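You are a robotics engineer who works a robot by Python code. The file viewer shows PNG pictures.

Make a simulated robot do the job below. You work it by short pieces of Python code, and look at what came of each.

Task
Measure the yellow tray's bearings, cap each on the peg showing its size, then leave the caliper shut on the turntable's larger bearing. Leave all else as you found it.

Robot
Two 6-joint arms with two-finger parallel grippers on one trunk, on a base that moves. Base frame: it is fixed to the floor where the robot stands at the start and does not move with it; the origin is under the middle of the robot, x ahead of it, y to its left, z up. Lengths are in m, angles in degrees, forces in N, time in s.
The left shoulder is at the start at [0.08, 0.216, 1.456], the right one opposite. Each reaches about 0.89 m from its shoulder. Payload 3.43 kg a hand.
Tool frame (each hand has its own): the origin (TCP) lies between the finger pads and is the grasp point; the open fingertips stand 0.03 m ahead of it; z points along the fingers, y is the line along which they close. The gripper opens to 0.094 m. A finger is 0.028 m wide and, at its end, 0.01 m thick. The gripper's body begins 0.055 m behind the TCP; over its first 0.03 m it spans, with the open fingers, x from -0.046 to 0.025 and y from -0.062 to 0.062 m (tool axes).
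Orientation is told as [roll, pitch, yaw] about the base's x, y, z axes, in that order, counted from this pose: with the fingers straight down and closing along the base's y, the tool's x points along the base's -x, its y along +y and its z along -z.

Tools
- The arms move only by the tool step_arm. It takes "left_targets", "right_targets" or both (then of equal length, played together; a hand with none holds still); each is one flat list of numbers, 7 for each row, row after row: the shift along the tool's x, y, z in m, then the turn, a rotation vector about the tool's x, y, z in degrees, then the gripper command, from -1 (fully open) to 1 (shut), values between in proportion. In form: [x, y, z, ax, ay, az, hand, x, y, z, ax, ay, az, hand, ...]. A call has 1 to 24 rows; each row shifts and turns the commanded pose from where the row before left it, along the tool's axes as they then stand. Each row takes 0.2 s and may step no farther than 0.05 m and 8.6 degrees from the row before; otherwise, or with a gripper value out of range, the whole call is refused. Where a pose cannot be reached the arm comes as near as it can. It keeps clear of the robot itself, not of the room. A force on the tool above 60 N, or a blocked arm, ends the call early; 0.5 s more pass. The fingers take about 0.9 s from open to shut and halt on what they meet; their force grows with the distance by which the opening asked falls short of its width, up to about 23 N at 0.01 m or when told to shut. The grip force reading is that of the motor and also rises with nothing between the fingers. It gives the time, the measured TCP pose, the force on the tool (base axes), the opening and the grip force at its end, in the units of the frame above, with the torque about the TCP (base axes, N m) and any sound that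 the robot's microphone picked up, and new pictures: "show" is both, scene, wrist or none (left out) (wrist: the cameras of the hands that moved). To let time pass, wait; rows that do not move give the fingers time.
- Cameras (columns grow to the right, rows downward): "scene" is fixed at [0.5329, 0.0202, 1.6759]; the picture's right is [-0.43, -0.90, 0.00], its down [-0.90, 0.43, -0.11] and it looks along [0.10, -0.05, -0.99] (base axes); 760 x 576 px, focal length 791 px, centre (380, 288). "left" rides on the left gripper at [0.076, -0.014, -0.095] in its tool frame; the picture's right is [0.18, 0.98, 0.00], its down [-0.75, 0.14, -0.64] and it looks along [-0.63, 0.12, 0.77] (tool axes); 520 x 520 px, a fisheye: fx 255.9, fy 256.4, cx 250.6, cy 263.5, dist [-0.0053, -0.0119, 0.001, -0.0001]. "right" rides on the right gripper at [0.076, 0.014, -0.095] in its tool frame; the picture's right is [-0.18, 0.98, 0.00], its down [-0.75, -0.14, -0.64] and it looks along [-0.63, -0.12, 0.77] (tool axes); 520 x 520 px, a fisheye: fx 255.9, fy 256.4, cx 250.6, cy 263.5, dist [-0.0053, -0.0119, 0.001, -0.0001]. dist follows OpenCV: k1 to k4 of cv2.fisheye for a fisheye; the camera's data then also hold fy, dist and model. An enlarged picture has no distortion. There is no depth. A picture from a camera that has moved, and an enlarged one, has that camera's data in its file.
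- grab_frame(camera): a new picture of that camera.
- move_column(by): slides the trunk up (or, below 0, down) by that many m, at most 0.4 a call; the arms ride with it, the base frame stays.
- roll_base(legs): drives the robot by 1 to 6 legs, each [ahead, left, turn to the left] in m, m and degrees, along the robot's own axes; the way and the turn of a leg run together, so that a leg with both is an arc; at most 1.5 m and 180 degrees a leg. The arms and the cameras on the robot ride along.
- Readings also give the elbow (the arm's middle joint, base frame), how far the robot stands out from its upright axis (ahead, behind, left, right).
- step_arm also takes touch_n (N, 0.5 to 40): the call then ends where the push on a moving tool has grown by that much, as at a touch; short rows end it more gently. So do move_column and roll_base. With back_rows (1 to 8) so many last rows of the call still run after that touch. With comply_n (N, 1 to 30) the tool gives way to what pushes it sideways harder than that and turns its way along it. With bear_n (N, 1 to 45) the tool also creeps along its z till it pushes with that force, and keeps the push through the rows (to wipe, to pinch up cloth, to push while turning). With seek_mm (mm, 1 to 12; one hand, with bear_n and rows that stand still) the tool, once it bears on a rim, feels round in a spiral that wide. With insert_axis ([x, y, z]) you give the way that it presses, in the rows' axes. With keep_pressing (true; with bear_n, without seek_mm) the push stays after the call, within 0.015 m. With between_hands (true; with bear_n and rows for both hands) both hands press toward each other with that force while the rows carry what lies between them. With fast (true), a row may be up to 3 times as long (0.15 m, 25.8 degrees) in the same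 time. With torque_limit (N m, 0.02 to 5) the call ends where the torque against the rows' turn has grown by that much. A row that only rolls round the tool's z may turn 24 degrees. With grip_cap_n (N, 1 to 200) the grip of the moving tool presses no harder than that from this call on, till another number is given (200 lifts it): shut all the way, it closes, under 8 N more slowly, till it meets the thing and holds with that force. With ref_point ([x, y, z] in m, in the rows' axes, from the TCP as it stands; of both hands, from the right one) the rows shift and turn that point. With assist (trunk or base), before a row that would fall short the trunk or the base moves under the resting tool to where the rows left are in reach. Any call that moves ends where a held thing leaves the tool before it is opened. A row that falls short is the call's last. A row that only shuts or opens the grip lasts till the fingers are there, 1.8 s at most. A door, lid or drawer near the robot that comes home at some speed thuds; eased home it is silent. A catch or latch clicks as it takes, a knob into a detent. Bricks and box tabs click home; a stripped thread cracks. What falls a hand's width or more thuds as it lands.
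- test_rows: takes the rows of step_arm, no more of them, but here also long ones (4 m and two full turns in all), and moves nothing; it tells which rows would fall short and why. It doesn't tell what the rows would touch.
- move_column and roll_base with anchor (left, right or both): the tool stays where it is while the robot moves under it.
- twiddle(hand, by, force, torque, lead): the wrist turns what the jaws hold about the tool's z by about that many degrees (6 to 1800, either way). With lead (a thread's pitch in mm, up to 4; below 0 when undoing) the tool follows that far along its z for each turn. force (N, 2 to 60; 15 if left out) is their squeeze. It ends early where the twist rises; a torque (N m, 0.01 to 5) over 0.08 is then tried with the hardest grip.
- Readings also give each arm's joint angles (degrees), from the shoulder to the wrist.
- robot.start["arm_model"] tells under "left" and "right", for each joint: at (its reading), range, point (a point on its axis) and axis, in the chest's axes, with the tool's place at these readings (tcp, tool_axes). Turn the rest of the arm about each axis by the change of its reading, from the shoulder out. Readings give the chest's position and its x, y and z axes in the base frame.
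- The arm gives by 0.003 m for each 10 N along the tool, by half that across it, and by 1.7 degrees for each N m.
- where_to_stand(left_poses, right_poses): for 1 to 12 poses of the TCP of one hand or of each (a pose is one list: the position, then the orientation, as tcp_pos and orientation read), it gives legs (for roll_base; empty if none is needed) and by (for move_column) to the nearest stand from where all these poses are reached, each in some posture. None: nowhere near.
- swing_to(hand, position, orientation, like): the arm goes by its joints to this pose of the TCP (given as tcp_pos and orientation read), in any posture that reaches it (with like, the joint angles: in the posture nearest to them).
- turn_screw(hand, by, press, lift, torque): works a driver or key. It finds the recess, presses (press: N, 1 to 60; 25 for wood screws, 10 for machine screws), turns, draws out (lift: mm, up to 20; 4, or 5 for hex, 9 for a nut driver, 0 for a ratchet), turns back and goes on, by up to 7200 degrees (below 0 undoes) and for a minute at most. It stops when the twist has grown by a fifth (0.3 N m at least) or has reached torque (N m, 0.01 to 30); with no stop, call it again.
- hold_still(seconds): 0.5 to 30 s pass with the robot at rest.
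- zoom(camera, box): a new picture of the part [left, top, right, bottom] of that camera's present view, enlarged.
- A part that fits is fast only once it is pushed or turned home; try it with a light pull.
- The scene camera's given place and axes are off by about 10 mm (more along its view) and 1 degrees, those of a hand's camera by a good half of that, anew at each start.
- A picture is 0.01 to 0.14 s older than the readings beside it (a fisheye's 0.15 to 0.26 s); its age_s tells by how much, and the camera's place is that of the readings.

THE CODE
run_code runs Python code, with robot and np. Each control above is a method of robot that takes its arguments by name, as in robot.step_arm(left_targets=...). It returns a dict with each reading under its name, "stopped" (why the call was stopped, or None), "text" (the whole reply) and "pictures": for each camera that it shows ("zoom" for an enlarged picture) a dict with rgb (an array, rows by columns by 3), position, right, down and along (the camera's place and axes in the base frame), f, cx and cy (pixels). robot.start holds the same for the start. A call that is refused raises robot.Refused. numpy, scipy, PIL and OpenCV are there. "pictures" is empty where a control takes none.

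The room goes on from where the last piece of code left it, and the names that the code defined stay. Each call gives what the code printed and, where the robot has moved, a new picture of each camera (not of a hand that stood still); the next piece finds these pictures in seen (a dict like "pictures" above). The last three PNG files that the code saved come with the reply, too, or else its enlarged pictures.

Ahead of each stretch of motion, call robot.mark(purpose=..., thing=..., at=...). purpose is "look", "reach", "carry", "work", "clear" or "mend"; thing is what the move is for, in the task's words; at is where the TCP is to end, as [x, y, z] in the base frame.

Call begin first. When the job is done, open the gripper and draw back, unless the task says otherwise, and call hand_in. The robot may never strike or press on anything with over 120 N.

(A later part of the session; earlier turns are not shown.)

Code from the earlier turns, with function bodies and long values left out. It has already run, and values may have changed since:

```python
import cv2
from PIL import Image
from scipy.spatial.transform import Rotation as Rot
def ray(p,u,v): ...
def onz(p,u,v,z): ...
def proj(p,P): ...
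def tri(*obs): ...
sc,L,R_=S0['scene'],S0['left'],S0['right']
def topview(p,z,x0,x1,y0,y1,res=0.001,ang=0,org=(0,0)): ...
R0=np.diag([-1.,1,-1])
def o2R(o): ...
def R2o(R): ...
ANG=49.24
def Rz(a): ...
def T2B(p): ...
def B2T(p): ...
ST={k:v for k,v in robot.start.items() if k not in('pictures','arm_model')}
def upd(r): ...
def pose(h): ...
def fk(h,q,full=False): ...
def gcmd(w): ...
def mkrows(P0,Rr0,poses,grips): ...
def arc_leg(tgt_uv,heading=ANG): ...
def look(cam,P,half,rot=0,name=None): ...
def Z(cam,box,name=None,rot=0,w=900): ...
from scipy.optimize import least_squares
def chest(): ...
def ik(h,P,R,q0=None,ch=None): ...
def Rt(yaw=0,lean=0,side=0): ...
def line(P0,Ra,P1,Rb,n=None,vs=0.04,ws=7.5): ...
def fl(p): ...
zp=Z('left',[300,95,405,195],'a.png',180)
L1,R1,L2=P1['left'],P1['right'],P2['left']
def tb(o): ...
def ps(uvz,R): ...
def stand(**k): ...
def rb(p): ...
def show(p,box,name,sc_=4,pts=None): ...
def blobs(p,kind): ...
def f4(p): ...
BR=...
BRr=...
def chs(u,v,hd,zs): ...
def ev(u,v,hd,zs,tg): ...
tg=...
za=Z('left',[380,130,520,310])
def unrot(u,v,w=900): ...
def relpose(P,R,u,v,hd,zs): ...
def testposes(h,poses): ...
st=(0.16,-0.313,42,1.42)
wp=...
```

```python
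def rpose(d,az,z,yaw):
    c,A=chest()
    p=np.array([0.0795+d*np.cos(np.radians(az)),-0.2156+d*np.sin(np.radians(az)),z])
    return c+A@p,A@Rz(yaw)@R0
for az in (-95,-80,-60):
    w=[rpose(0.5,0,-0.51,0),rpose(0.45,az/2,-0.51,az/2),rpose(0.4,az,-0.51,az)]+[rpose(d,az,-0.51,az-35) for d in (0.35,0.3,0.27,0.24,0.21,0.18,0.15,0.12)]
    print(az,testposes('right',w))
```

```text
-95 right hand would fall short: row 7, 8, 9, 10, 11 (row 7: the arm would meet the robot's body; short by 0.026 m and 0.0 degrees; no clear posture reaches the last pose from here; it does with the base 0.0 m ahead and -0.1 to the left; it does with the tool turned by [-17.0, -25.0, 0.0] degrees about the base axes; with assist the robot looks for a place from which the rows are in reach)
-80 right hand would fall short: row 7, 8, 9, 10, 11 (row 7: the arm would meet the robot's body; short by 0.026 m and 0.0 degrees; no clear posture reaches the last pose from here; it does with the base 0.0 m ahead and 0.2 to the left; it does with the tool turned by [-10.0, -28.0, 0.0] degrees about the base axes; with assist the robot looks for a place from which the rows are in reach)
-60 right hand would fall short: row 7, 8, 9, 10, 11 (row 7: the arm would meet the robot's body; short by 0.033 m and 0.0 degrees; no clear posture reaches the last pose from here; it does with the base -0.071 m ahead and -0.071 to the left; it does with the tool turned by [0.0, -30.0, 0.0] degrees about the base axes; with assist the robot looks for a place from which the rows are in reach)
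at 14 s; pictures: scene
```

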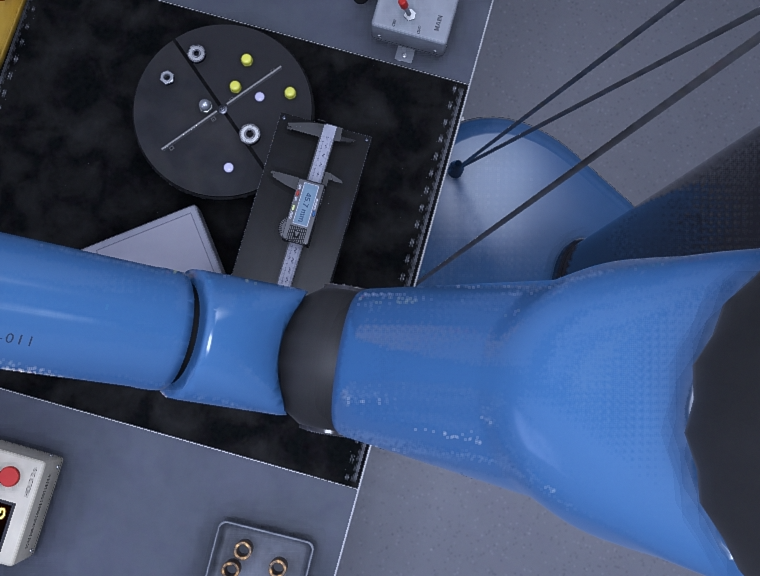

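```python
st=(0.172,-0.139,32,1.42)
wp=[(0.80,-0.10,0.92,15),(0.75,-0.42,0.92,-20),(0.62,-0.55,0.92,-45),(0.485,-0.60,0.925,-90),(0.485,-0.615,0.89,-90),(0.485,-0.60,0.92,-90),(0.455,-0.545,0.92,-90),(0.455,-0.545,0.895,-90),(0.455,-0.57,0.895,-90)]
print(ev(*st,wp))
print(testposes('right',[relpose(T2B(w[:3]),Rt(w[3]),*st) for w in wp]))
st2=(0.172,-0.139,32,1.456)
Lp=relpose(T2B([0.21,0.48,1.03]),Rt(-10,40),*st2)
print(B2T(Lp[0]),ik('left',*Lp))
P,R=pose('left'); pl=line(P,R,*Lp); print(len(pl))
for p,r_ in pl: 
    q,e=ik('left',p,r_); print(q.round(0),round(e,1))
print(testposes('left',pl))
print(arc_leg((0.172,-0.139),ANG+32))
```

```text
(array([ 0.3537, -0.2797,  0.    ]), array([[  10.,   21.,   81., -102.,    0.],
       [  52.,   11.,   95., -106.,    0.],
       [  77.,    5.,  103., -108.,    0.],
       [ 100.,   -0.,  110., -110.,    0.],
       [ 101.,    1.,  102., -103.,    0.],
       [ 100.,   -1.,  109., -109.,    0.],
       [ 101.,  -10.,  119., -109.,    0.],
       [ 101.,  -11.,  115., -104.,    0.],
       [ 103.,   -7.,  112., -105.,    0.]]))
every row is in reach
[ 0.4915 -0.1209  1.0304] (array([  64.007 ,   11.3078,    0.    ,   99.0468,   43.3331, -115.    ,
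        -88.3349]), 4.929392786761675)
17
[   5.   16.    0.  109.  -44. -103.   53.] 0.0
[  7.  12.   0. 114. -39. -99.  46.] 0.0
[ 10.   8.   0. 118. -34. -94.  39.] 0.0
[ 13.   4.   0. 121. -28. -90.  32.] 0.0
[ 18.   1.   0. 124. -21. -86.  23.] 0.0
[ 22.  -1.   0. 126. -13. -83.  13.] 0.0
[ 28.  -3.   0. 127.  -4. -81.   3.] 0.0
[ 33.  -4.   0. 127.   5. -80.  -8.] 0.0
[ 39.  -4.   0. 126.  13. -81. -19.] 0.0
[ 44.  -4.   0. 125.  21. -84. -30.] 0.0
[ 49.  -3.   0. 122.  28. -88. -40.] 0.0
[ 53.  -1.   0. 119.  33. -92. -49.] 0.0
[ 56.   1.   0. 116.  38. -97. -57.] 0.0
[  59.    4.    0.  112.   41. -102.  -65.] 0.0
[  61.    6.    0.  108.   43. -107.  -73.] 0.0
[  63.    9.    0.  104.   44. -112.  -81.] 0.0
[  64.   11.    0.   99.   43. -115.  -88.] 4.9
every row is in reach
[0.17429160016298026, 0.4716355223370913, 30.940000000000015]
at 14 s; pictures: scene
```

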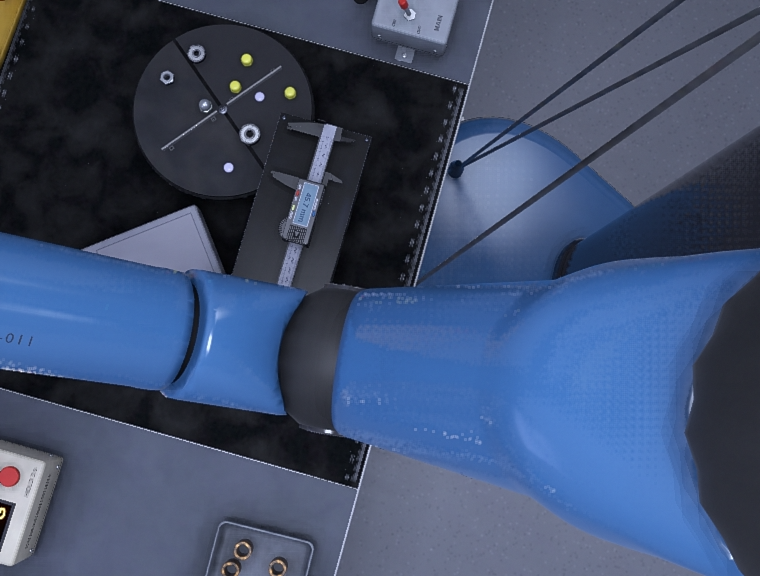

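```python
Lp=relpose(T2B([0.21,0.48,1.0]),Rt(-10,40),*st2)
P,R=pose('left'); pl=line(P,R,*Lp,n=16)
Pr,Rr=pose('right'); pr=line(Pr,Rr,Pr+T2B([0.0,0.02,0.0]),Rt(0,12),n=16)
print(ik('right',*pr[-1]))
robot.mark(purpose='reach',thing="yellow tray's bearings",at=fl(T2B([0.79,-0.02,1.05])))
r=upd(robot.step_arm(left_targets=mkrows(P,R,pl,[-1]*24),right_targets=mkrows(Pr,Rr,pr,[-1]*24)))
print(r['text'])
l1=arc_leg((0.14,-0.39),ANG+32)
d=Rz(-32)@np.array([0.172-0.14,-0.139+0.39,0]); l2=[float(d[0]),float(d[1]),0.]
if r['stopped'] is None:
    r=upd(robot.roll_base(legs=[l1,l2]))
    print(r['text'])
print(B2T(ST['robot x, y, heading'][:2]+[0]))
```

```text
(array([   1.16  ,   21.5547,    0.    ,   96.9412,    0.0408, -106.5351,
         -0.1288]), 1.0474986438977272e-13)
time_s: 17.5
left_tcp_pos: [0.414, 0.2938, 1.0018]
left_orientation: [-0.2, -40.2, 8.2]
left_wrist_force: [0.1, 0.6, 0.3]
left_torque: [-0.02, -0.02, 0.01]
left_finger_gap: 0.0938
left_gripper_force: 0.1
left_joint angles: [64.2, 10.8, 0.0, 95.2, 42.1, -112.7, -91.8]
left_elbow: [0.4133, -0.014, 1.1065]
right_tcp_pos: [1.1191, -0.0002, 1.0511]
right_orientation: [0.0, -11.9, 49.5]
right_wrist_force: [-0.2, 0.0, -1.1]
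right_torque: [-0.03, -0.01, 0.01]
right_finger_gap: 0.094
right_gripper_force: 0.2
right_joint angles: [1.2, 21.6, 0.0, 97.0, 0.1, -106.8, -0.5]
right_elbow: [0.9009, -0.2558, 1.1327]
left joints allow a turn about the tool's z of: [80.0, -260.0]
right joints allow a turn about the tool's z of: [170.0, -170.0]
trunk travel left (down, up): [-0.788, 0.052]
robot x, y, heading: [0.5718, -0.3087, 50.3]
stands out: [0.619, 0.402, 0.657, 0.322]
chest position: [0.5693, -0.3066, 1.4565]
chest axes: [[0.6395, 0.7688, -0.0002], [-0.7688, 0.6395, 0.0], [0.0001, 0.0002, 1.0]]
stops so far: 1
time_s: 21.4
left_tcp_pos: [-0.2281, 0.476, 1.0008]
left_orientation: [-0.2, -40.3, 39.0]
left_wrist_force: [0.1, 0.7, 0.0]
left_torque: [-0.03, 0.0, 0.0]
left_finger_gap: 0.0938
left_gripper_force: 0.0
left_joint angles: [64.2, 10.8, 0.0, 95.1, 42.2, -112.6, -91.8]
left_elbow: [-0.0701, 0.2134, 1.1049]
right_tcp_pos: [0.5274, 0.585, 1.0508]
right_orientation: [-0.1, -11.8, 80.0]
right_wrist_force: [-0.3, 1.0, -0.2]
right_torque: [0.0, -0.03, -0.01]
right_finger_gap: 0.094
right_gripper_force: 0.1
right_joint angles: [1.2, 21.4, 0.0, 97.2, 0.0, -106.6, -0.1]
right_elbow: [0.469, 0.2502, 1.1319]
trunk travel left (down, up): [-0.788, 0.052]
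robot x, y, heading: [0.209, 0.0381, 81.1]
stands out: [0.62, 0.375, 0.659, 0.341]
chest position: [0.2132, 0.0419, 1.455]
chest axes: [[0.1545, 0.988, -0.0012], [-0.988, 0.1545, -0.0014], [-0.0012, 0.0014, 1.0]]
stops so far: 1
[ 0.1653 -0.1334  0.    ]
at 21 s; pictures: scene, right, left
```

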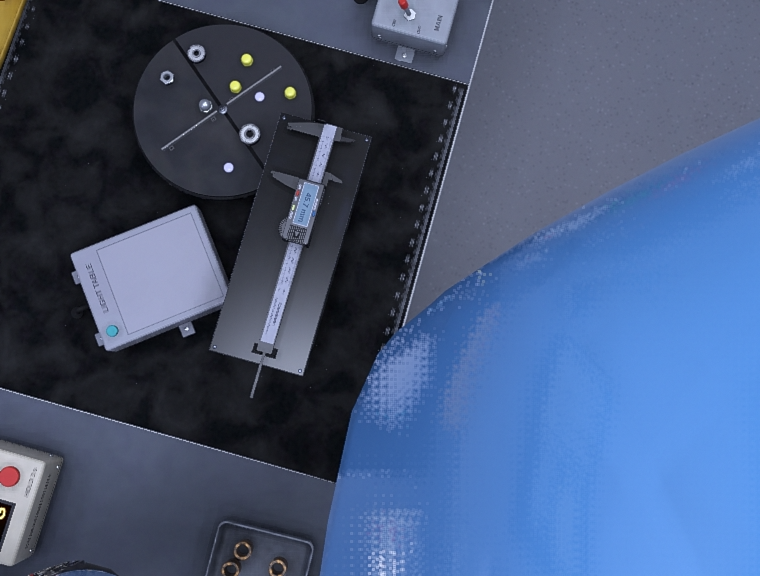

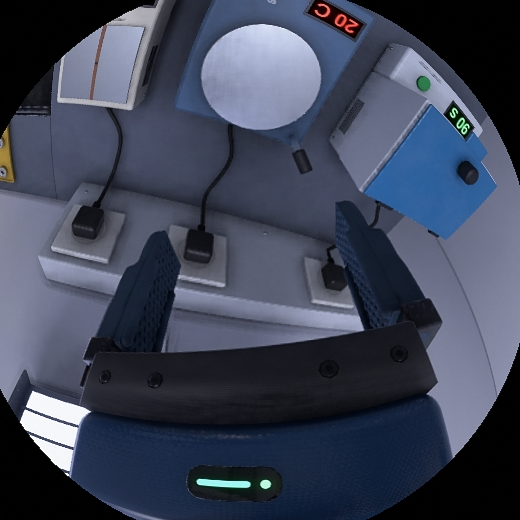

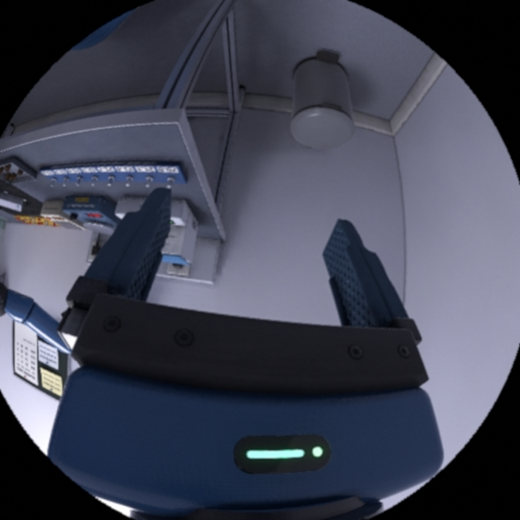

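```python
P3=dict(seen)
zn=Z('left',[5,310,80,400],'a.png',180)
zpg=Z('left',[35,150,190,200],'b.png',180,w=1100)
print(B2T(onz(P3['left'],184,109,0.80)), B2T(onz(P3['left'],60,128,0.80)))
print('hot plate',B2T(tri((P3['right'],261,76),(P3['left'],85,200))[0]))
```

```text
[0.3147 0.3732 0.8   ] [0.3143 0.1505 0.8   ]
hot plate [ 0.709  -0.0427  0.7864]
at 21 s; pictures: a.png, b.png
```

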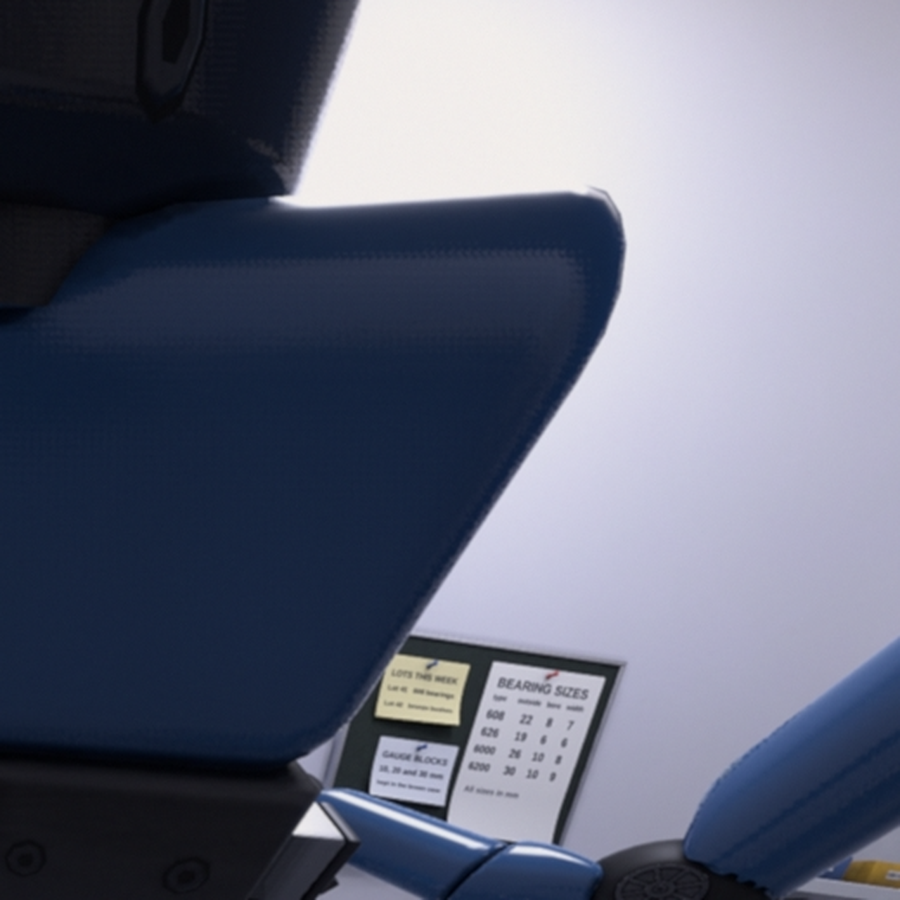

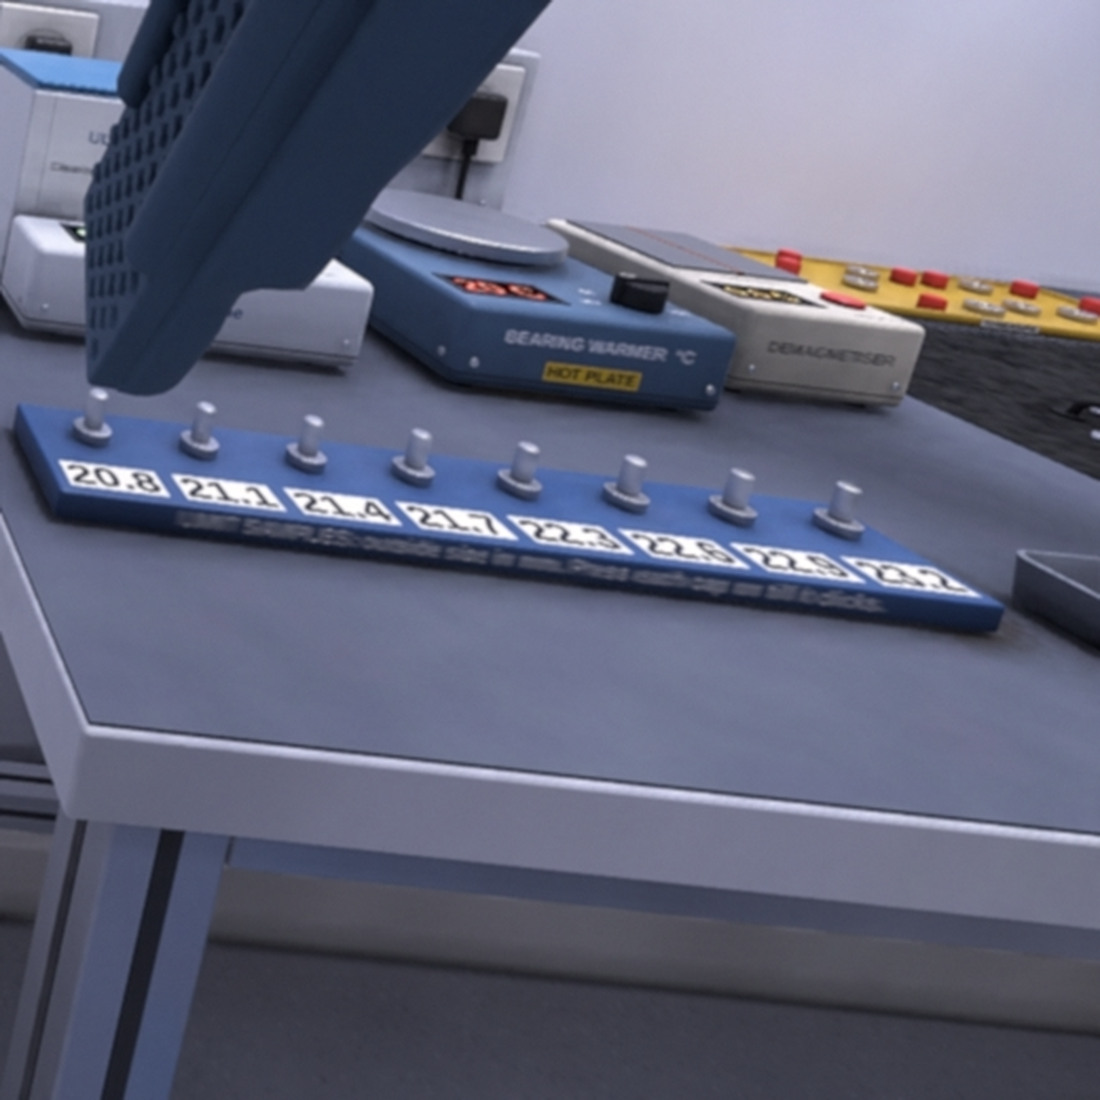

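```python
GR={'right':-1.0,'left':-1.0}
def brief(r,h='right'):
    P,R=pose(h); o=R2o(Rz(-ANG)@R)
    ex=[l for l in r['text'].split('\n') if not any(l.startswith(k) for k in ('time_s','left_','right_','trunk tr','robot x','stands','chest','left joints','right joints','at ','stops so'))]
    print('t',r['time_s'],'uvz',f4(B2T(P)),'rpy',o.round(1),'F',B2T(r[h+'_wrist_force']).round(1),'gap',r[h+'_finger_gap'],'gf',r[h+'_gripper_force'],'zs',r['chest position'][2],'q',r[h+'_joint angles'],'|',r['stopped'],ex)
P,R=pose('right')
tg=T2B([0.80,-0.33,1.0]);Rg=Rt(0,10)
pl=line(P,R,tg,Rg)
print([ik('right',*p)[0][5].round(0) for p in pl])
robot.mark(purpose='reach',thing="yellow tray's bearings",at=fl(tg))
r=upd(robot.step_arm(right_targets=mkrows(P,R,pl,[-1]*24)));brief(r)
```

```text
[np.float64(-107.0), np.float64(-108.0), np.float64(-107.0), np.float64(-107.0), np.float64(-107.0), np.float64(-106.0), np.float64(-105.0), np.float64(-104.0)]
t 23.6 uvz [ 0.798  -0.3306  0.999 ] rpy [  0.1 -10.2  -0.1] F [-0.  -0.1  0.4] gap 0.094 gf 0.0 zs 1.457 q [39.1, 11.2, 0.0, 102.4, 1.5, -103.5, -6.7] | None []
at 24 s; pictures: scene, right
```

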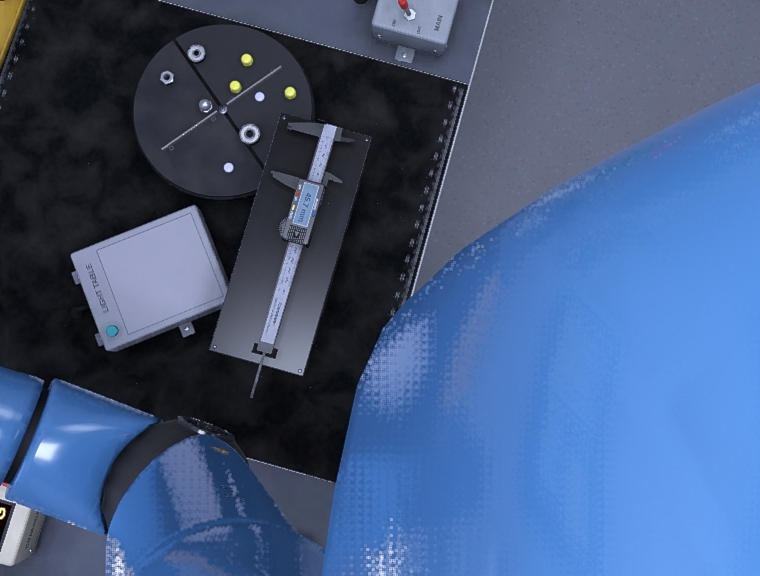

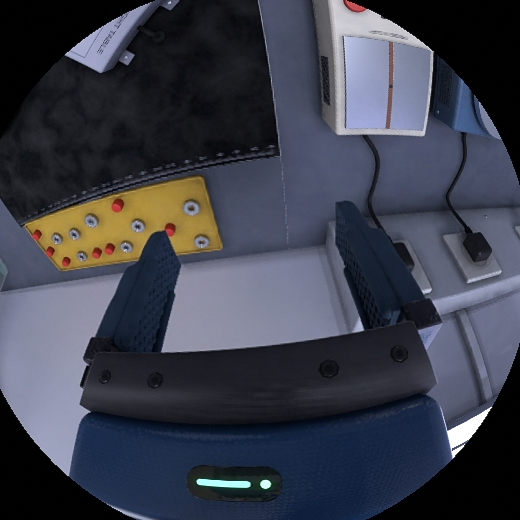

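```python
CAL={'right':np.zeros(6),'left':np.zeros(6)}
def cor(p,cam='right',c=None):
    c=CAL[cam] if c is None else c
    q=dict(p); A=np.array([p['right'],p['down'],p['along']],float).T
    U,_,Vt=np.linalg.svd(A);A=U@Vt
    q['position']=np.array(p['position'])+A@c[:3]
    A=A@Rot.from_rotvec(c[3:]).as_matrix()
    q['right'],q['down'],q['along']=A.T
    return q
def grab(cam='right'): return upd_none(robot.grab_frame(camera=cam))['pictures'][cam]
def upd_none(r): return r
def zoomat(cam,full,Pw,half=44):
    u,v=proj(cor(full,cam),Pw)
    u=float(np.clip(u,half,520-half));v=float(np.clip(v,half,520-half))
    return robot.zoom(camera=cam,box=[u-half,v-half,u+half,v+half])['pictures']['zoom']
def ortho(p,c,half,res,cam='right',E=None):
    """top view in table frame (u up, v left) about table point c"""
    n=int(round(half/res)); g=np.arange(n,-n-1,-1)*res
    U,V=np.meshgrid(g,g,indexing='ij')
    Pt=np.stack([c[0]+U,c[1]+V,np.full_like(U,c[2])],-1)@Rz(ANG).T
    uv=(proj(cor(p,cam) if cam else p,Pt)-0.5).astype(np.float32)
    return cv2.remap(p['rgb'],uv[...,0],uv[...,1],cv2.INTER_CUBIC)
def mont(ims,name,cols=4,sz=None):
    if sz: ims=[cv2.resize(i,(sz,sz),interpolation=cv2.INTER_CUBIC) for i in ims]
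    while len(ims)%cols: ims=ims+[np.zeros_like(ims[0])]
    Image.fromarray(np.vstack([np.hstack(ims[i:i+cols]) for i in range(0,len(ims),cols)])).save(name)
F=grab()
pix={'b7':(191,208),'b8':(202,241),'b6':(138,226),'b5':(126,246),'b3':(91,221),'b2':(74,234),'b1':(57,239),'b4':(82,257)}
PT={k:B2T(onz(F,u+.5,v+.5,0.811)) for k,(u,v) in pix.items()}
for k in sorted(PT): print(k,PT[k])
V1={k:zoomat('right',F,T2B(PT[k])) for k in PT}
print({k:(v['f'],v['cx'],v['cy']) for k,v in V1.items()})
mont([ortho(V1[k],PT[k],0.02,0.00015) for k in sorted(PT)],'a.png')
Image.fromarray(V1['b7']['rgb']).save('b.png')
F1=F
```

```text
b1 [ 0.8836 -0.6781  0.811 ]
b2 [ 0.885  -0.6316  0.811 ]
b3 [ 0.8715 -0.5803  0.811 ]
b4 [ 0.9377 -0.6551  0.811 ]
b5 [ 0.9359 -0.5498  0.811 ]
b6 [ 0.9032 -0.5081  0.811 ]
b7 [ 0.8934 -0.42    0.811 ]
b8 [ 0.9558 -0.4249  0.811 ]
{'b7': (1323.8, 598.3, 575.1), 'b8': (1404.9, 542.2, 390.6), 'b6': (1128.3, 827.5, 456.4), 'b5': (1102.4, 877.2, 349.9), 'b3': (852.7, 932.1, 452.3), 'b2': (776.6, 962.6, 387.9), 'b1': (679.2, 970.5, 359.6), 'b4': (862.9, 975.8, 288.1)}
at 24 s; pictures: a.png, b.png
```

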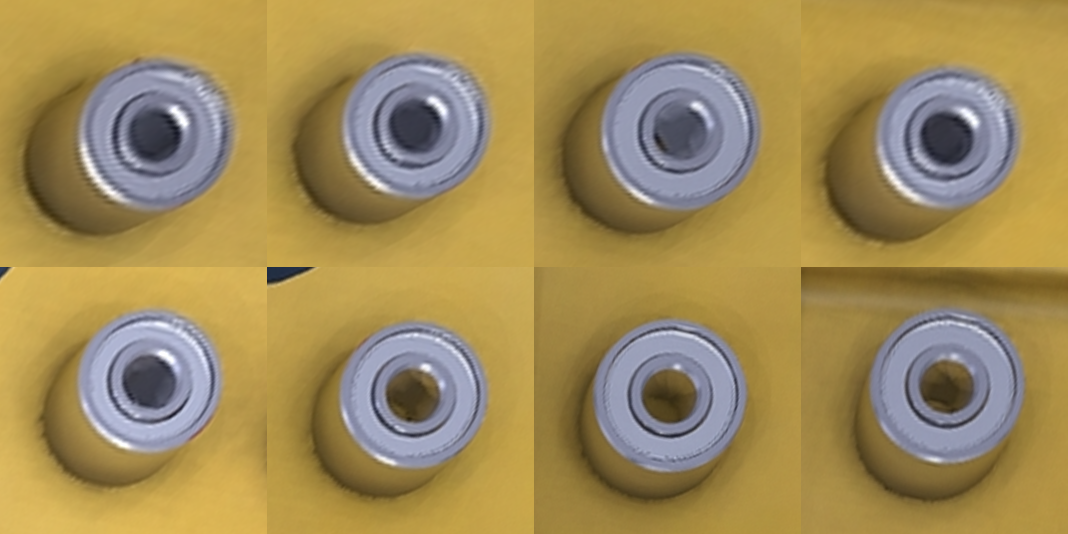

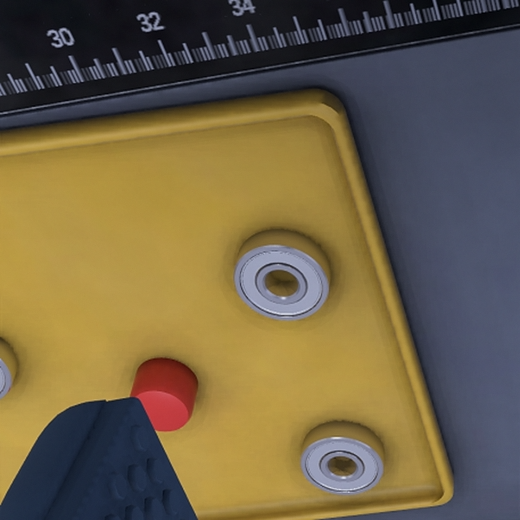

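```python
from scipy.optimize import minimize
from scipy import ndimage as ndi
def circfit(x,y,r0=None):
    def f(a): return np.hypot(x-a[0],y-a[1])-a[2]
    s=least_squares(f,[x.mean(),y.mean(),np.hypot(x-x.mean(),y-y.mean()).mean()],loss='soft_l1',f_scale=0.00008)
    return s.x,np.median(np.abs(s.fun))
def sample(p,Pt,cam='right'):
    uv=(proj(cor(p,cam) if cam else p,Pt@Rz(ANG).T)-0.5).astype(np.float32)
    return cv2.remap(p['rgb'].astype(np.float32),uv[...,0],uv[...,1],cv2.INTER_LINEAR)
def edgefit(p,c,r0,r1,chan,cam='right',ang=None,it=3,n=120):
    """fit circle on plane z=c[2] (table frame) to strongest outward fall of chan between radii r0..r1"""
    c=np.array(c,float)
    a=np.radians(np.linspace(0,360,n,endpoint=False) if ang is None else ang); rr=np.arange(r0,r1,0.00004)
    for i in range(it):
        Pt=np.stack([c[0]+np.outer(np.cos(a),rr),c[1]+np.outer(np.sin(a),rr),np.full((len(a),len(rr)),c[2])],-1)
        g=-ndi.gaussian_filter1d(chan(sample(p,Pt,cam)),3,axis=1,order=1)
        k=g.argmax(1); st_=g.max(1); ok=st_>0.3*np.median(st_)
        x=c[0]+np.cos(a)*rr[k]; y=c[1]+np.sin(a)*rr[k]
        s,e=circfit(x[ok],y[ok]); c[:2]=s[:2]
    return c,s[2],e
blue=lambda im: im[...,2]-0.5*(im[...,0]+im[...,1])
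grey=lambda im: im.mean(-1)
OBS=[]   # (view, name, cam, pic(without rgb), u, v)
def meta(p): return {k:v for k,v in p.items() if k!='rgb'}
def addobs(view,name,p,Pt,cam='right'):
    uv=proj(cor(p,cam),T2B(Pt)); OBS.append((view,name,cam,meta(p),float(uv[0]),float(uv[1])))
for k in sorted(PT):
    c,rad,e=edgefit(V1[k],PT[k],0.007,0.015,blue); print(k,c,round(rad*2000,2),round(e*1000,3)); PT[k]=c; addobs('v1',k,V1[k],c)
RU={f'r{i}':np.array([0.832,v,0.802]) for i,v in enumerate([-0.33,-0.37,-0.41,-0.45,-0.49,-0.53,-0.57])}
V1r={k:zoomat('right',F1,T2B(RU[k])) for k in RU}
mont([ortho(V1r[k],RU[k],0.02,0.00015) for k in RU],'a.png')
fing94=[robot.zoom(camera='right',box=[120,215,210,305])['pictures']['zoom'],robot.zoom(camera='right',box=[310,185,400,275])['pictures']['zoom']]
mont([f['rgb'] for f in fing94],'b.png',2)
```

```text
b1 [ 0.8836 -0.6816  0.811 ] 22.96 0.136
b2 [ 0.8862 -0.634   0.811 ] 21.97 0.101
b3 [ 0.8719 -0.5823  0.811 ] 23.78 0.082
b4 [ 0.9372 -0.6571  0.811 ] 21.44 0.119
b5 [ 0.9389 -0.5523  0.811 ] 21.57 0.1
b6 [ 0.904  -0.5101  0.811 ] 22.12 0.062
b7 [ 0.8941 -0.4204  0.811 ] 22.97 0.046
b8 [ 0.958  -0.4268  0.811 ] 23.25 0.052
at 24 s; pictures: a.png, b.png
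```

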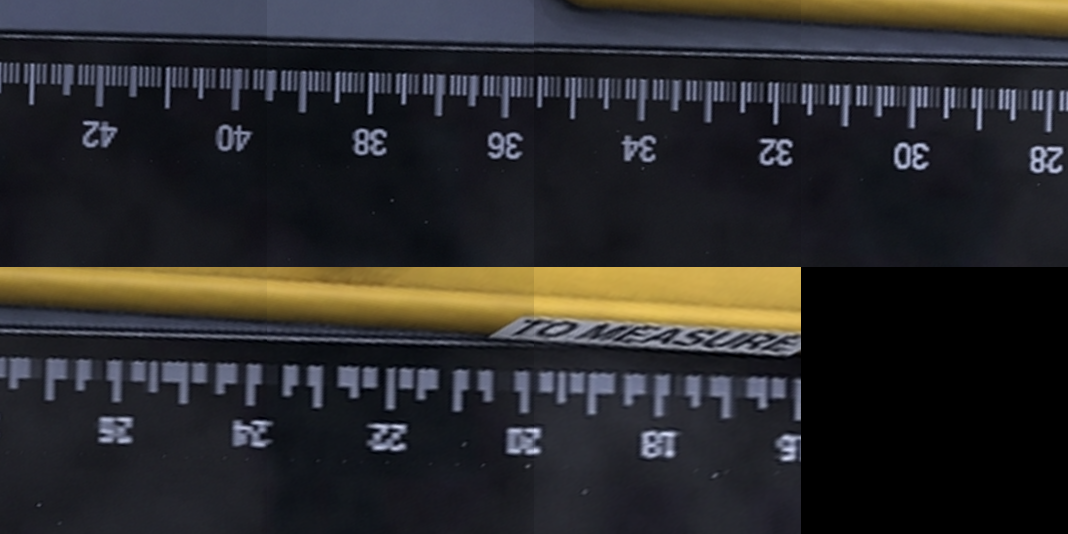

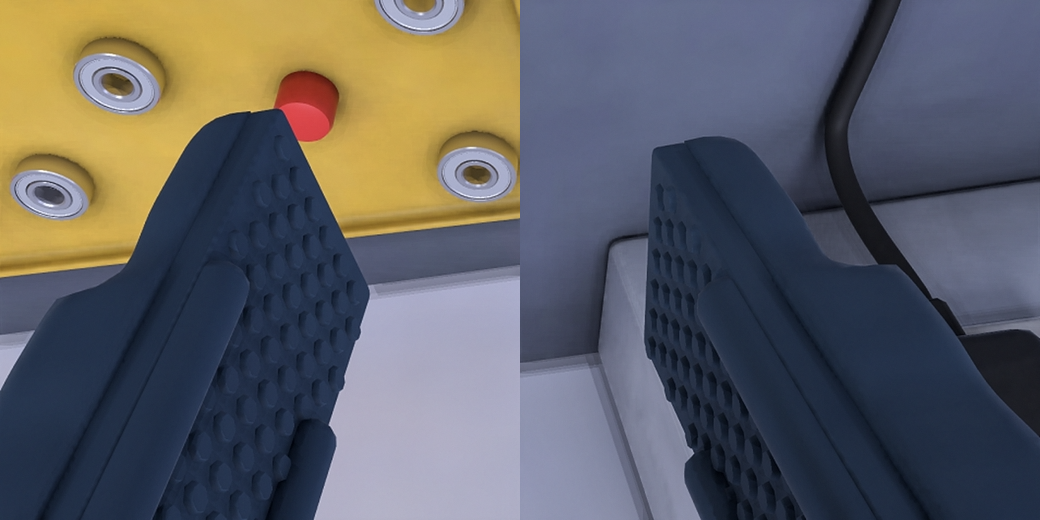

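```python
TPL={}
def numeral(p,c):
    im=grey(ortho(p,c,0.005,0.00005).astype(float)); w=np.clip(im-np.percentile(im,50)-25,0,None); w[:30]=0
    cy,cx=ndi.center_of_mass(w); return c+np.array([(100-cy)*5e-5,(100-cx)*5e-5,0])
NUM={42:('r0',98,134),40:('r0',233,138),38:('r1',370-267,142),36:('r1',504-267,146),34:('r2',639-534,150),32:('r2',776-534,153),30:('r3',912-801,157),26:('r4',116,430-267),22:('r5',388-267,437-267),18:('r6',659-534,445-267)}
for n,(k,x_,y_) in NUM.items():
    c=RU[k]+np.array([(133-y_)*0.00015,(133-x_)*0.00015,0]); c=numeral(V1r[k],c); PT[f'n{n}']=c; addobs('v1',f'n{n}',V1r[k],c)
    TPL[f'n{n}']=(V1r[k],OBS[-1][4],OBS[-1][5])
    print(n,c)
P,R=pose('right')
tg=T2B([0.865,-0.405,0.945]);Rg=Rt(-50,0)
pl=line(P,R,tg,Rg)
print([ik('right',*p)[0][5].round(0) for p in pl])
robot.mark(purpose='reach',thing="yellow tray's bearing",at=fl(tg))
r=upd(robot.step_arm(right_targets=mkrows(P,R,pl,[-1]*24)));brief(r)
```

```text
42 [ 0.832  -0.3248  0.802 ]
40 [ 0.8313 -0.3448  0.802 ]
38 [ 0.8307 -0.3653  0.802 ]
36 [ 0.8302 -0.3856  0.802 ]
34 [ 0.8298 -0.4057  0.802 ]
32 [ 0.8292 -0.4263  0.802 ]
30 [ 0.8286 -0.4464  0.802 ]
26 [ 0.8276 -0.4872  0.802 ]
22 [ 0.8265 -0.5281  0.802 ]
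18 [ 0.8255 -0.5686  0.802 ]
[np.float64(-103.0), np.float64(-102.0), np.float64(-101.0), np.float64(-100.0), np.float64(-99.0), np.float64(-97.0), np.float64(-95.0)]
t 25.4 uvz [ 0.8672 -0.4064  0.945 ] rpy [ -0.2   0.3 -50. ] F [ 0.6  0.1 -0.2] gap 0.094 gf 0.0 zs 1.4563 q [45.9, 29.6, 0.0, 65.5, 0.1, -95.3, 36.0] | None []
at 25 s; pictures: scene, right
```

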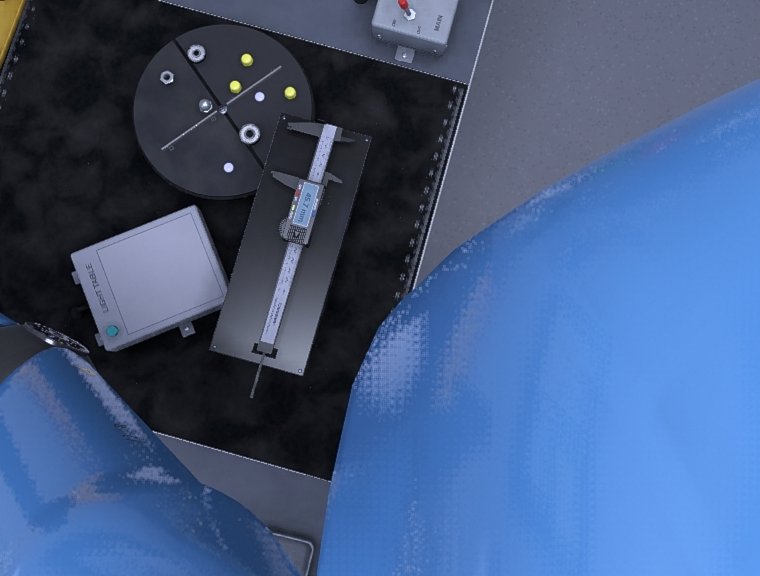

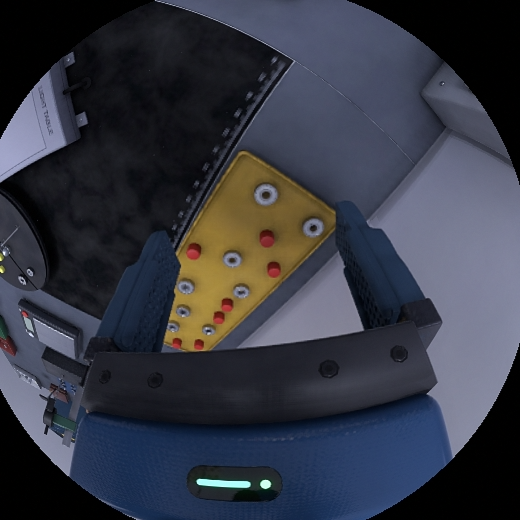

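```python
def matchpatch(name,p,cam='right',half=0.0045,search=0.008,res=0.0001,tcam='right'):
    tp,u,v=TPL[name]; z=PT[name][2]
    c0=B2T(onz(cor(tp,tcam),u,v,z))
    t=cv2.GaussianBlur(grey(ortho(tp,c0,half,res,tcam).astype(np.float32)),(0,0),1.5)
    im=cv2.GaussianBlur(grey(ortho(p,PT[name],half+search,res,cam).astype(np.float32)),(0,0),1.5)
    m=cv2.matchTemplate(im,t,cv2.TM_CCOEFF_NORMED); i,j=np.unravel_index(m.argmax(),m.shape); s=m.max()
    if not(0<i<m.shape[0]-1 and 0<j<m.shape[1]-1): return PT[name],0
    di=0.5*(m[i-1,j]-m[i+1,j])/(m[i-1,j]-2*s+m[i+1,j]); dj=0.5*(m[i,j-1]-m[i,j+1])/(m[i,j-1]-2*s+m[i,j+1])
    n=(m.shape[0]-1)/2
    return PT[name]+np.array([(n-i-di)*res,(n-j-dj)*res,0]),float(s)
def findbrg(p,c,cam='right',search=0.012):
    im=blue(ortho(p,c,search+0.013,0.0002,cam).astype(np.float32))
    im=np.clip(im,-30,0)+30
    g=np.arange(-65,66)*0.0002; rr=np.hypot(*np.meshgrid(g,g)); t=((rr>0.004)&(rr<0.0108)).astype(np.float32)
    m=cv2.matchTemplate(im,t,cv2.TM_CCOEFF_NORMED); i,j=np.unravel_index(m.argmax(),m.shape); n=(m.shape[0]-1)/2
    c=np.array(c)+np.array([(n-i)*0.0002,(n-j)*0.0002,0])
    return edgefit(p,c,0.0085,0.0135,blue,cam)
F2=grab(); V2={}
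for k in PT:
    V2[k]=zoomat('right',F2,T2B(PT[k]))
    if k[0]=='b':
        c,rad,e=findbrg(V2[k],PT[k]); print(k,c,(c-PT[k])*1000,round(rad*2000,2),round(e*1000,3)); ok=e<0.0002
    else:
        c,s=matchpatch(k,V2[k]); print(k,(c-PT[k])*1000,round(s,2)); ok=s>0.7
    if ok: addobs('v2',k,V2[k],c)
mont([ortho(V2[k],PT[k],0.02,0.00015) for k in sorted(PT)],'a.png',6,200)
```

```text
b7 [ 0.8936 -0.4227  0.811 ] [-0.5323 -2.2884  0.    ] 22.9 0.034
b8 [ 0.9577 -0.4295  0.811 ] [-0.349  -2.6424  0.    ] 23.19 0.024
b6 [ 0.9024 -0.5123  0.811 ] [-1.6119 -2.179   0.    ] 22.03 0.035
b5 [ 0.9371 -0.5546  0.811 ] [-1.7789 -2.2946  0.    ] 21.51 0.029
b3 [ 0.8697 -0.584   0.811 ] [-2.2175 -1.6957  0.    ] 23.69 0.056
b2 [ 0.8834 -0.6353  0.811 ] [-2.8775 -1.2845  0.    ] 21.87 0.045
b1 [ 0.8802 -0.6823  0.811 ] [-3.3915 -0.6686  0.    ] 22.86 0.074
b4 [ 0.9342 -0.6585  0.811 ] [-3.0195 -1.4504  0.    ] 21.27 0.06
n42 [ 0.7593 -1.7877  0.    ] 1.0
n40 [ 0.636  -1.8405  0.    ] 0.99
n38 [ 0.5219 -1.8705  0.    ] 1.0
n36 [ 0.3088 -1.8893  0.    ] 1.0
n34 [ 0.0212 -1.9539  0.    ] 1.0
n32 [-0.1489 -1.925   0.    ] 0.99
n30 [-0.3234 -1.8589  0.    ] 1.0
n26 [-0.6354 -1.7422  0.    ] 0.93
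n22 [7.6953 2.9828 0.    ] 0.45
n18 [0. 0. 0.] 0
at 25 s; pictures: a.png
```

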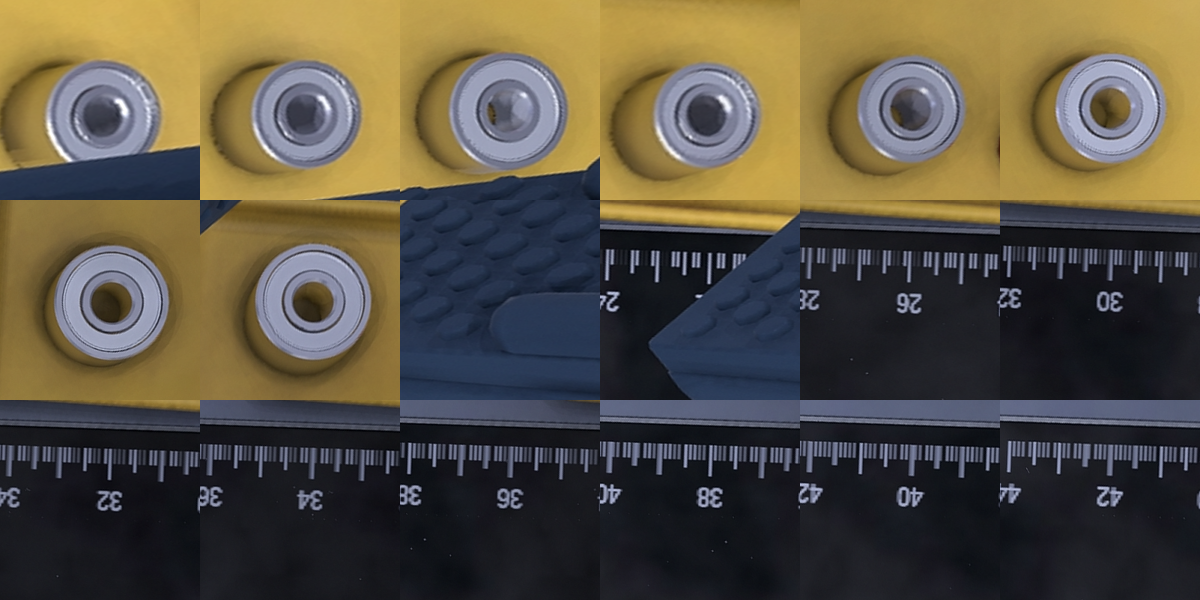

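```python
def crop(p,c,h,s=6,gam=0.6):
    M=np.array([[s,0,-(c[0]-h-0.5)*s-0.5],[0,s,-(c[1]-h-0.5)*s-0.5]],float)
    im=cv2.warpAffine(p['rgb'],M,(2*h*s,2*h*s),flags=cv2.INTER_CUBIC)
    return (255*(im/255.)**gam).astype(np.uint8)
fing94b=[robot.zoom(camera='right',box=[120,215,210,305])['pictures']['zoom'],robot.zoom(camera='right',box=[310,185,400,275])['pictures']['zoom']]
mont([crop(fing94b[0],(279,108),40),crop(fing94b[0],(369,290),40),crop(fing94b[1],(132,149),40),crop(fing94b[1],(125,345),40)],'a.png',2)
mont([(255*(f['rgb']/255.)**0.6).astype(np.uint8) for f in fing94b],'b.png',2)
```

```text
at 25 s; pictures: a.png, b.png
```

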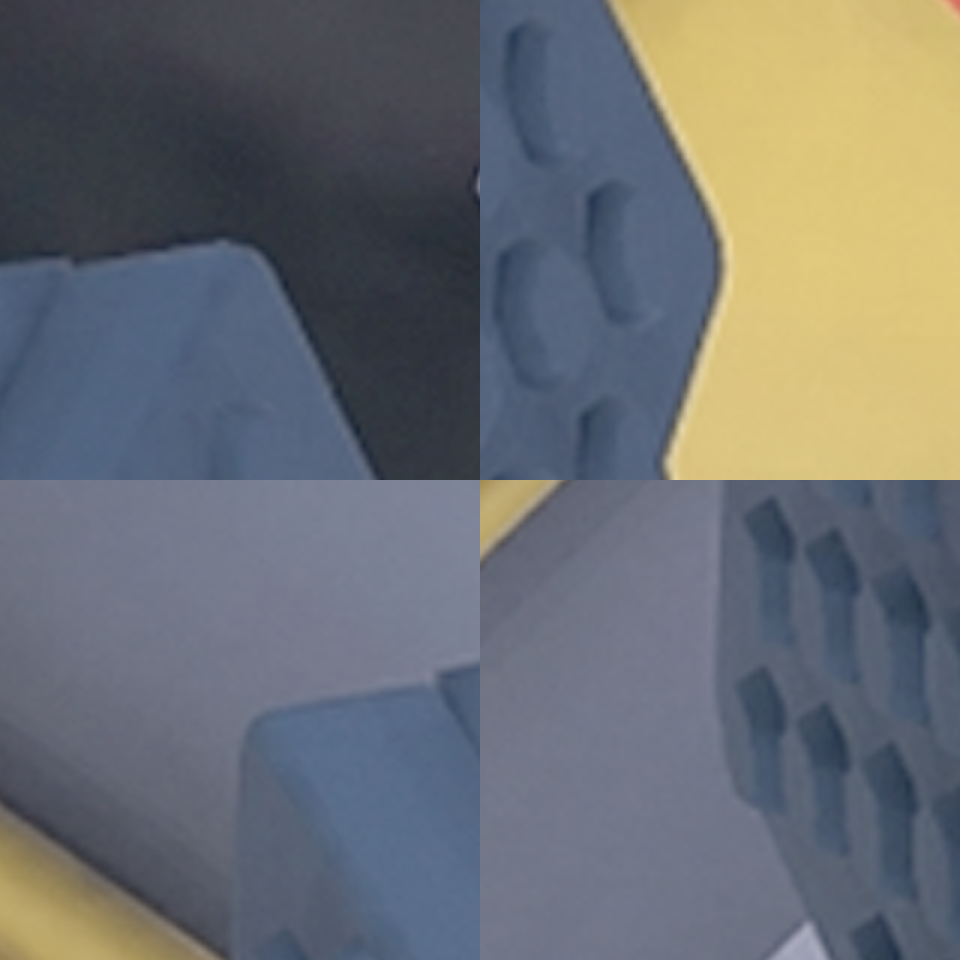

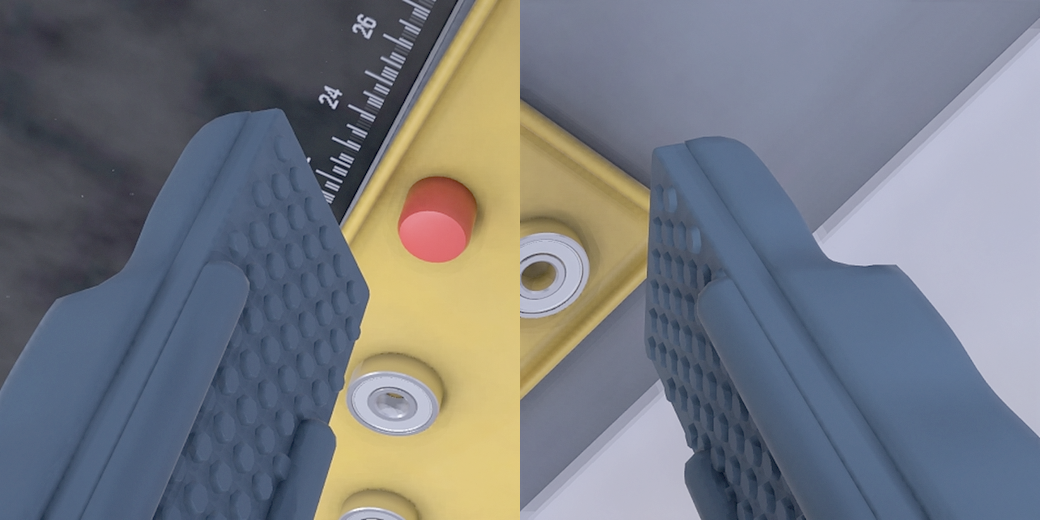

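```python
Pm,Rm=pose('right')
def intool(p,P=None,R=None):
    if P is None: P,R=pose('right')
    q=meta(p); q['position']=R.T@(np.array(p['position'])-P)
    for k in('right','down','along'): q[k]=R.T@np.array(p[k])
    return q
ft=[intool(f) for f in fing94b]; print(ft[0])
FOB=[(ft[0],281,107.7,1,-1),(ft[0],370.3,293,-1,-1),(ft[1],132.5,148.7,1,1),(ft[1],124,346.7,-1,1)]
def axes(p):
    A=np.array([p['right'],p['down'],p['along']],float).T; U,_,Vt=np.linalg.svd(A); return U@Vt
VN={}
def BA(verbose=True,sp=0.0004,sr=0.08,groups=None,wf=2.0):
    ob=[o for o in OBS if o[2]=='right']
    names=sorted({o[1] for o in ob}); views=sorted({o[0] for o in ob})
    ni=np.array([names.index(o[1]) for o in ob]); vi=np.array([views.index(o[0]) for o in ob])
    A=np.array([axes(o[3]) for o in ob]); C=np.array([o[3]['position'] for o in ob],float)
    f=np.array([o[3]['f'] for o in ob]); xy=np.array([[(o[4]-o[3]['cx'])/o[3]['f'],(o[5]-o[3]['cy'])/o[3]['f']] for o in ob])
    sig=np.array([SIG.get(o[1][0],0.0005) for o in ob])
    nums=sorted([n for n in names if n[0]=='n'],key=lambda s:int(s[1:]))
    grp=[[names.index(n) for n in names if n[0]==g] for g in GROUPS]
    x0=np.r_[CAL['right'],0.0135,0.047,np.zeros(6*len(views)),np.concatenate([PT[n] for n in names])]
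    def un(x): return x[:6],x[6:8],x[8:8+6*len(views)].reshape(-1,6),x[8+6*len(views):].reshape(-1,3)
    def res(x,parts=False):
        c,wg,vn,X=un(x)
        Pw=X[ni]@Rz(ANG).T
        Pc=np.einsum('nji,nj->ni',A,Pw-C)
        Pc=Rot.from_rotvec(vn[vi,3:]).inv().apply(Pc-vn[vi,:3])
        Pc=Rot.from_rotvec(c[3:]).inv().apply(Pc-c[:3])
        d=np.c_[xy,np.ones(len(xy))]; d/=np.linalg.norm(d,axis=1)[:,None]
        e=np.cross(Pc/np.linalg.norm(Pc,axis=1)[:,None],d)
        r=[(e/sig[:,None]).ravel(),c[:3]/0.005,c[3:]/np.radians(0.6),(vn[:,:3]/sp).ravel(),(vn[:,3:]/np.radians(sr)).ravel(),[(wg[0]-0.0135)/0.001,(wg[1]-0.047)/0.0005]]
        for g in grp:
            if len(g)>1: r.append((X[g,2]-X[g,2].mean())/0.0001)
        for a,b in zip(nums[:-1],nums[1:]):
            r.append([(np.linalg.norm(X[names.index(a)]-X[names.index(b)])-(int(b[1:])-int(a[1:]))*0.01)/0.0003])
        fe=np.concatenate([proj(cor(p,c=c),[sx*wg[0],sy*wg[1],0.03])-[u,v] for p,u,v,sx,sy in FOB]); r.append(fe/wf)
        if parts: return np.linalg.norm(e,axis=1)*np.linalg.norm(Pc,axis=1),fe
        return np.concatenate(r)
    s=least_squares(res,x0,x_scale=0.001,loss='soft_l1',f_scale=2)
    c,wg,vn,X=un(s.x); e,fe=res(s.x,True)
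    sd=np.sqrt(np.diag(np.linalg.pinv(s.jac.T@s.jac)))
    CAL['right']=c
    for n,x in zip(names,X): PT[n]=x
    for v,n in zip(views,vn): VN[v]=n
    if verbose:
        print('cal mm',(c[:3]*1000).round(2),'deg',np.degrees(c[3:]).round(3),'sd',(sd[:3]*1000).round(2),np.degrees(sd[3:6]).round(3),'wg',wg*1000,'fing',fe.round(1))
        for v,n in zip(views,vn): print(v,(n[:3]*1000).round(2),np.degrees(n[3:]).round(3),'res mm',(e[vi==views.index(v)]*1000).round(2))
    return names,sd[8+6*len(views):].reshape(-1,3)
SIG={'b':0.0005,'n':0.0003}; GROUPS='bn'
names,sd=BA()
for n,s_ in zip(names,sd): print(n,PT[n],(s_*1000).round(2))
```

```text
{'position': array([ 0.0768,  0.0138, -0.0958]), 'right': array([-0.1817,  0.9833, -0.0027]), 'down': array([-0.753 , -0.1409, -0.6429]), 'along': array([-0.6325, -0.1148,  0.7659]), 'f': 1268.8, 'cx': 722.6, 'cy': 279.4, 'age_s': 0.201}
cal mm [-1.73 -6.55  4.03] deg [-0.284  0.305  0.147] sd [0.57 0.45 1.18] [0.165 0.208 0.12 ] wg [13.7682 47.6055] fing [ 0.3 -0.   0.7  1.2  0.4  0.3 -0.7 -1.2]
v1 [-0.4   0.19  0.12] [-0.04  -0.143  0.183] res mm [0.11 0.07 0.04 0.04 0.04 0.06 0.08 0.05 0.01 0.03 0.06 0.03 0.05 0.03
 0.04 0.02 0.05 0.03]
v2 [ 0.07 -0.39 -0.23] [ 0.052  0.095 -0.129] res mm [0.04 0.02 0.03 0.02 0.02 0.04 0.07 0.03 0.01 0.01 0.03 0.02 0.02 0.03
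 0.02 0.01]
b1 [ 0.8793 -0.6737  0.8089] [1.29 1.65 1.4 ]
b2 [ 0.8822 -0.6276  0.8089] [1.17 1.44 1.4 ]
b3 [ 0.8684 -0.5773  0.8088] [1.03 1.21 1.4 ]
b4 [ 0.9322 -0.6506  0.8088] [1.34 1.59 1.4 ]
b5 [ 0.9346 -0.5486  0.8088] [1.12 1.17 1.4 ]
b6 [ 0.9004 -0.507   0.8089] [0.95 0.99 1.4 ]
b7 [ 0.8912 -0.4192  0.8088] [0.83 0.76 1.4 ]
b8 [ 0.9543 -0.4257  0.8088] [1.03 0.88 1.4 ]
n18 [ 0.824  -0.5655  0.7978] [1.   0.99 1.2 ]
n22 [ 0.8251 -0.5257  0.7978] [0.92 0.89 1.21]
n26 [ 0.8263 -0.4855  0.7978] [0.84 0.79 1.21]
n30 [ 0.8275 -0.4454  0.7978] [0.79 0.7  1.21]
n32 [ 0.8282 -0.4255  0.7978] [0.78 0.67 1.21]
n34 [ 0.8288 -0.4052  0.7978] [0.77 0.65 1.21]
n36 [ 0.8294 -0.3853  0.7978] [0.76 0.64 1.21]
n38 [ 0.83   -0.3653  0.7978] [0.76 0.64 1.2 ]
n40 [ 0.8307 -0.3451  0.7978] [0.77 0.65 1.2 ]
n42 [ 0.8313 -0.3252  0.7978] [0.79 0.67 1.2 ]
at 25 s; pictures: none, as the robot has not moved
```

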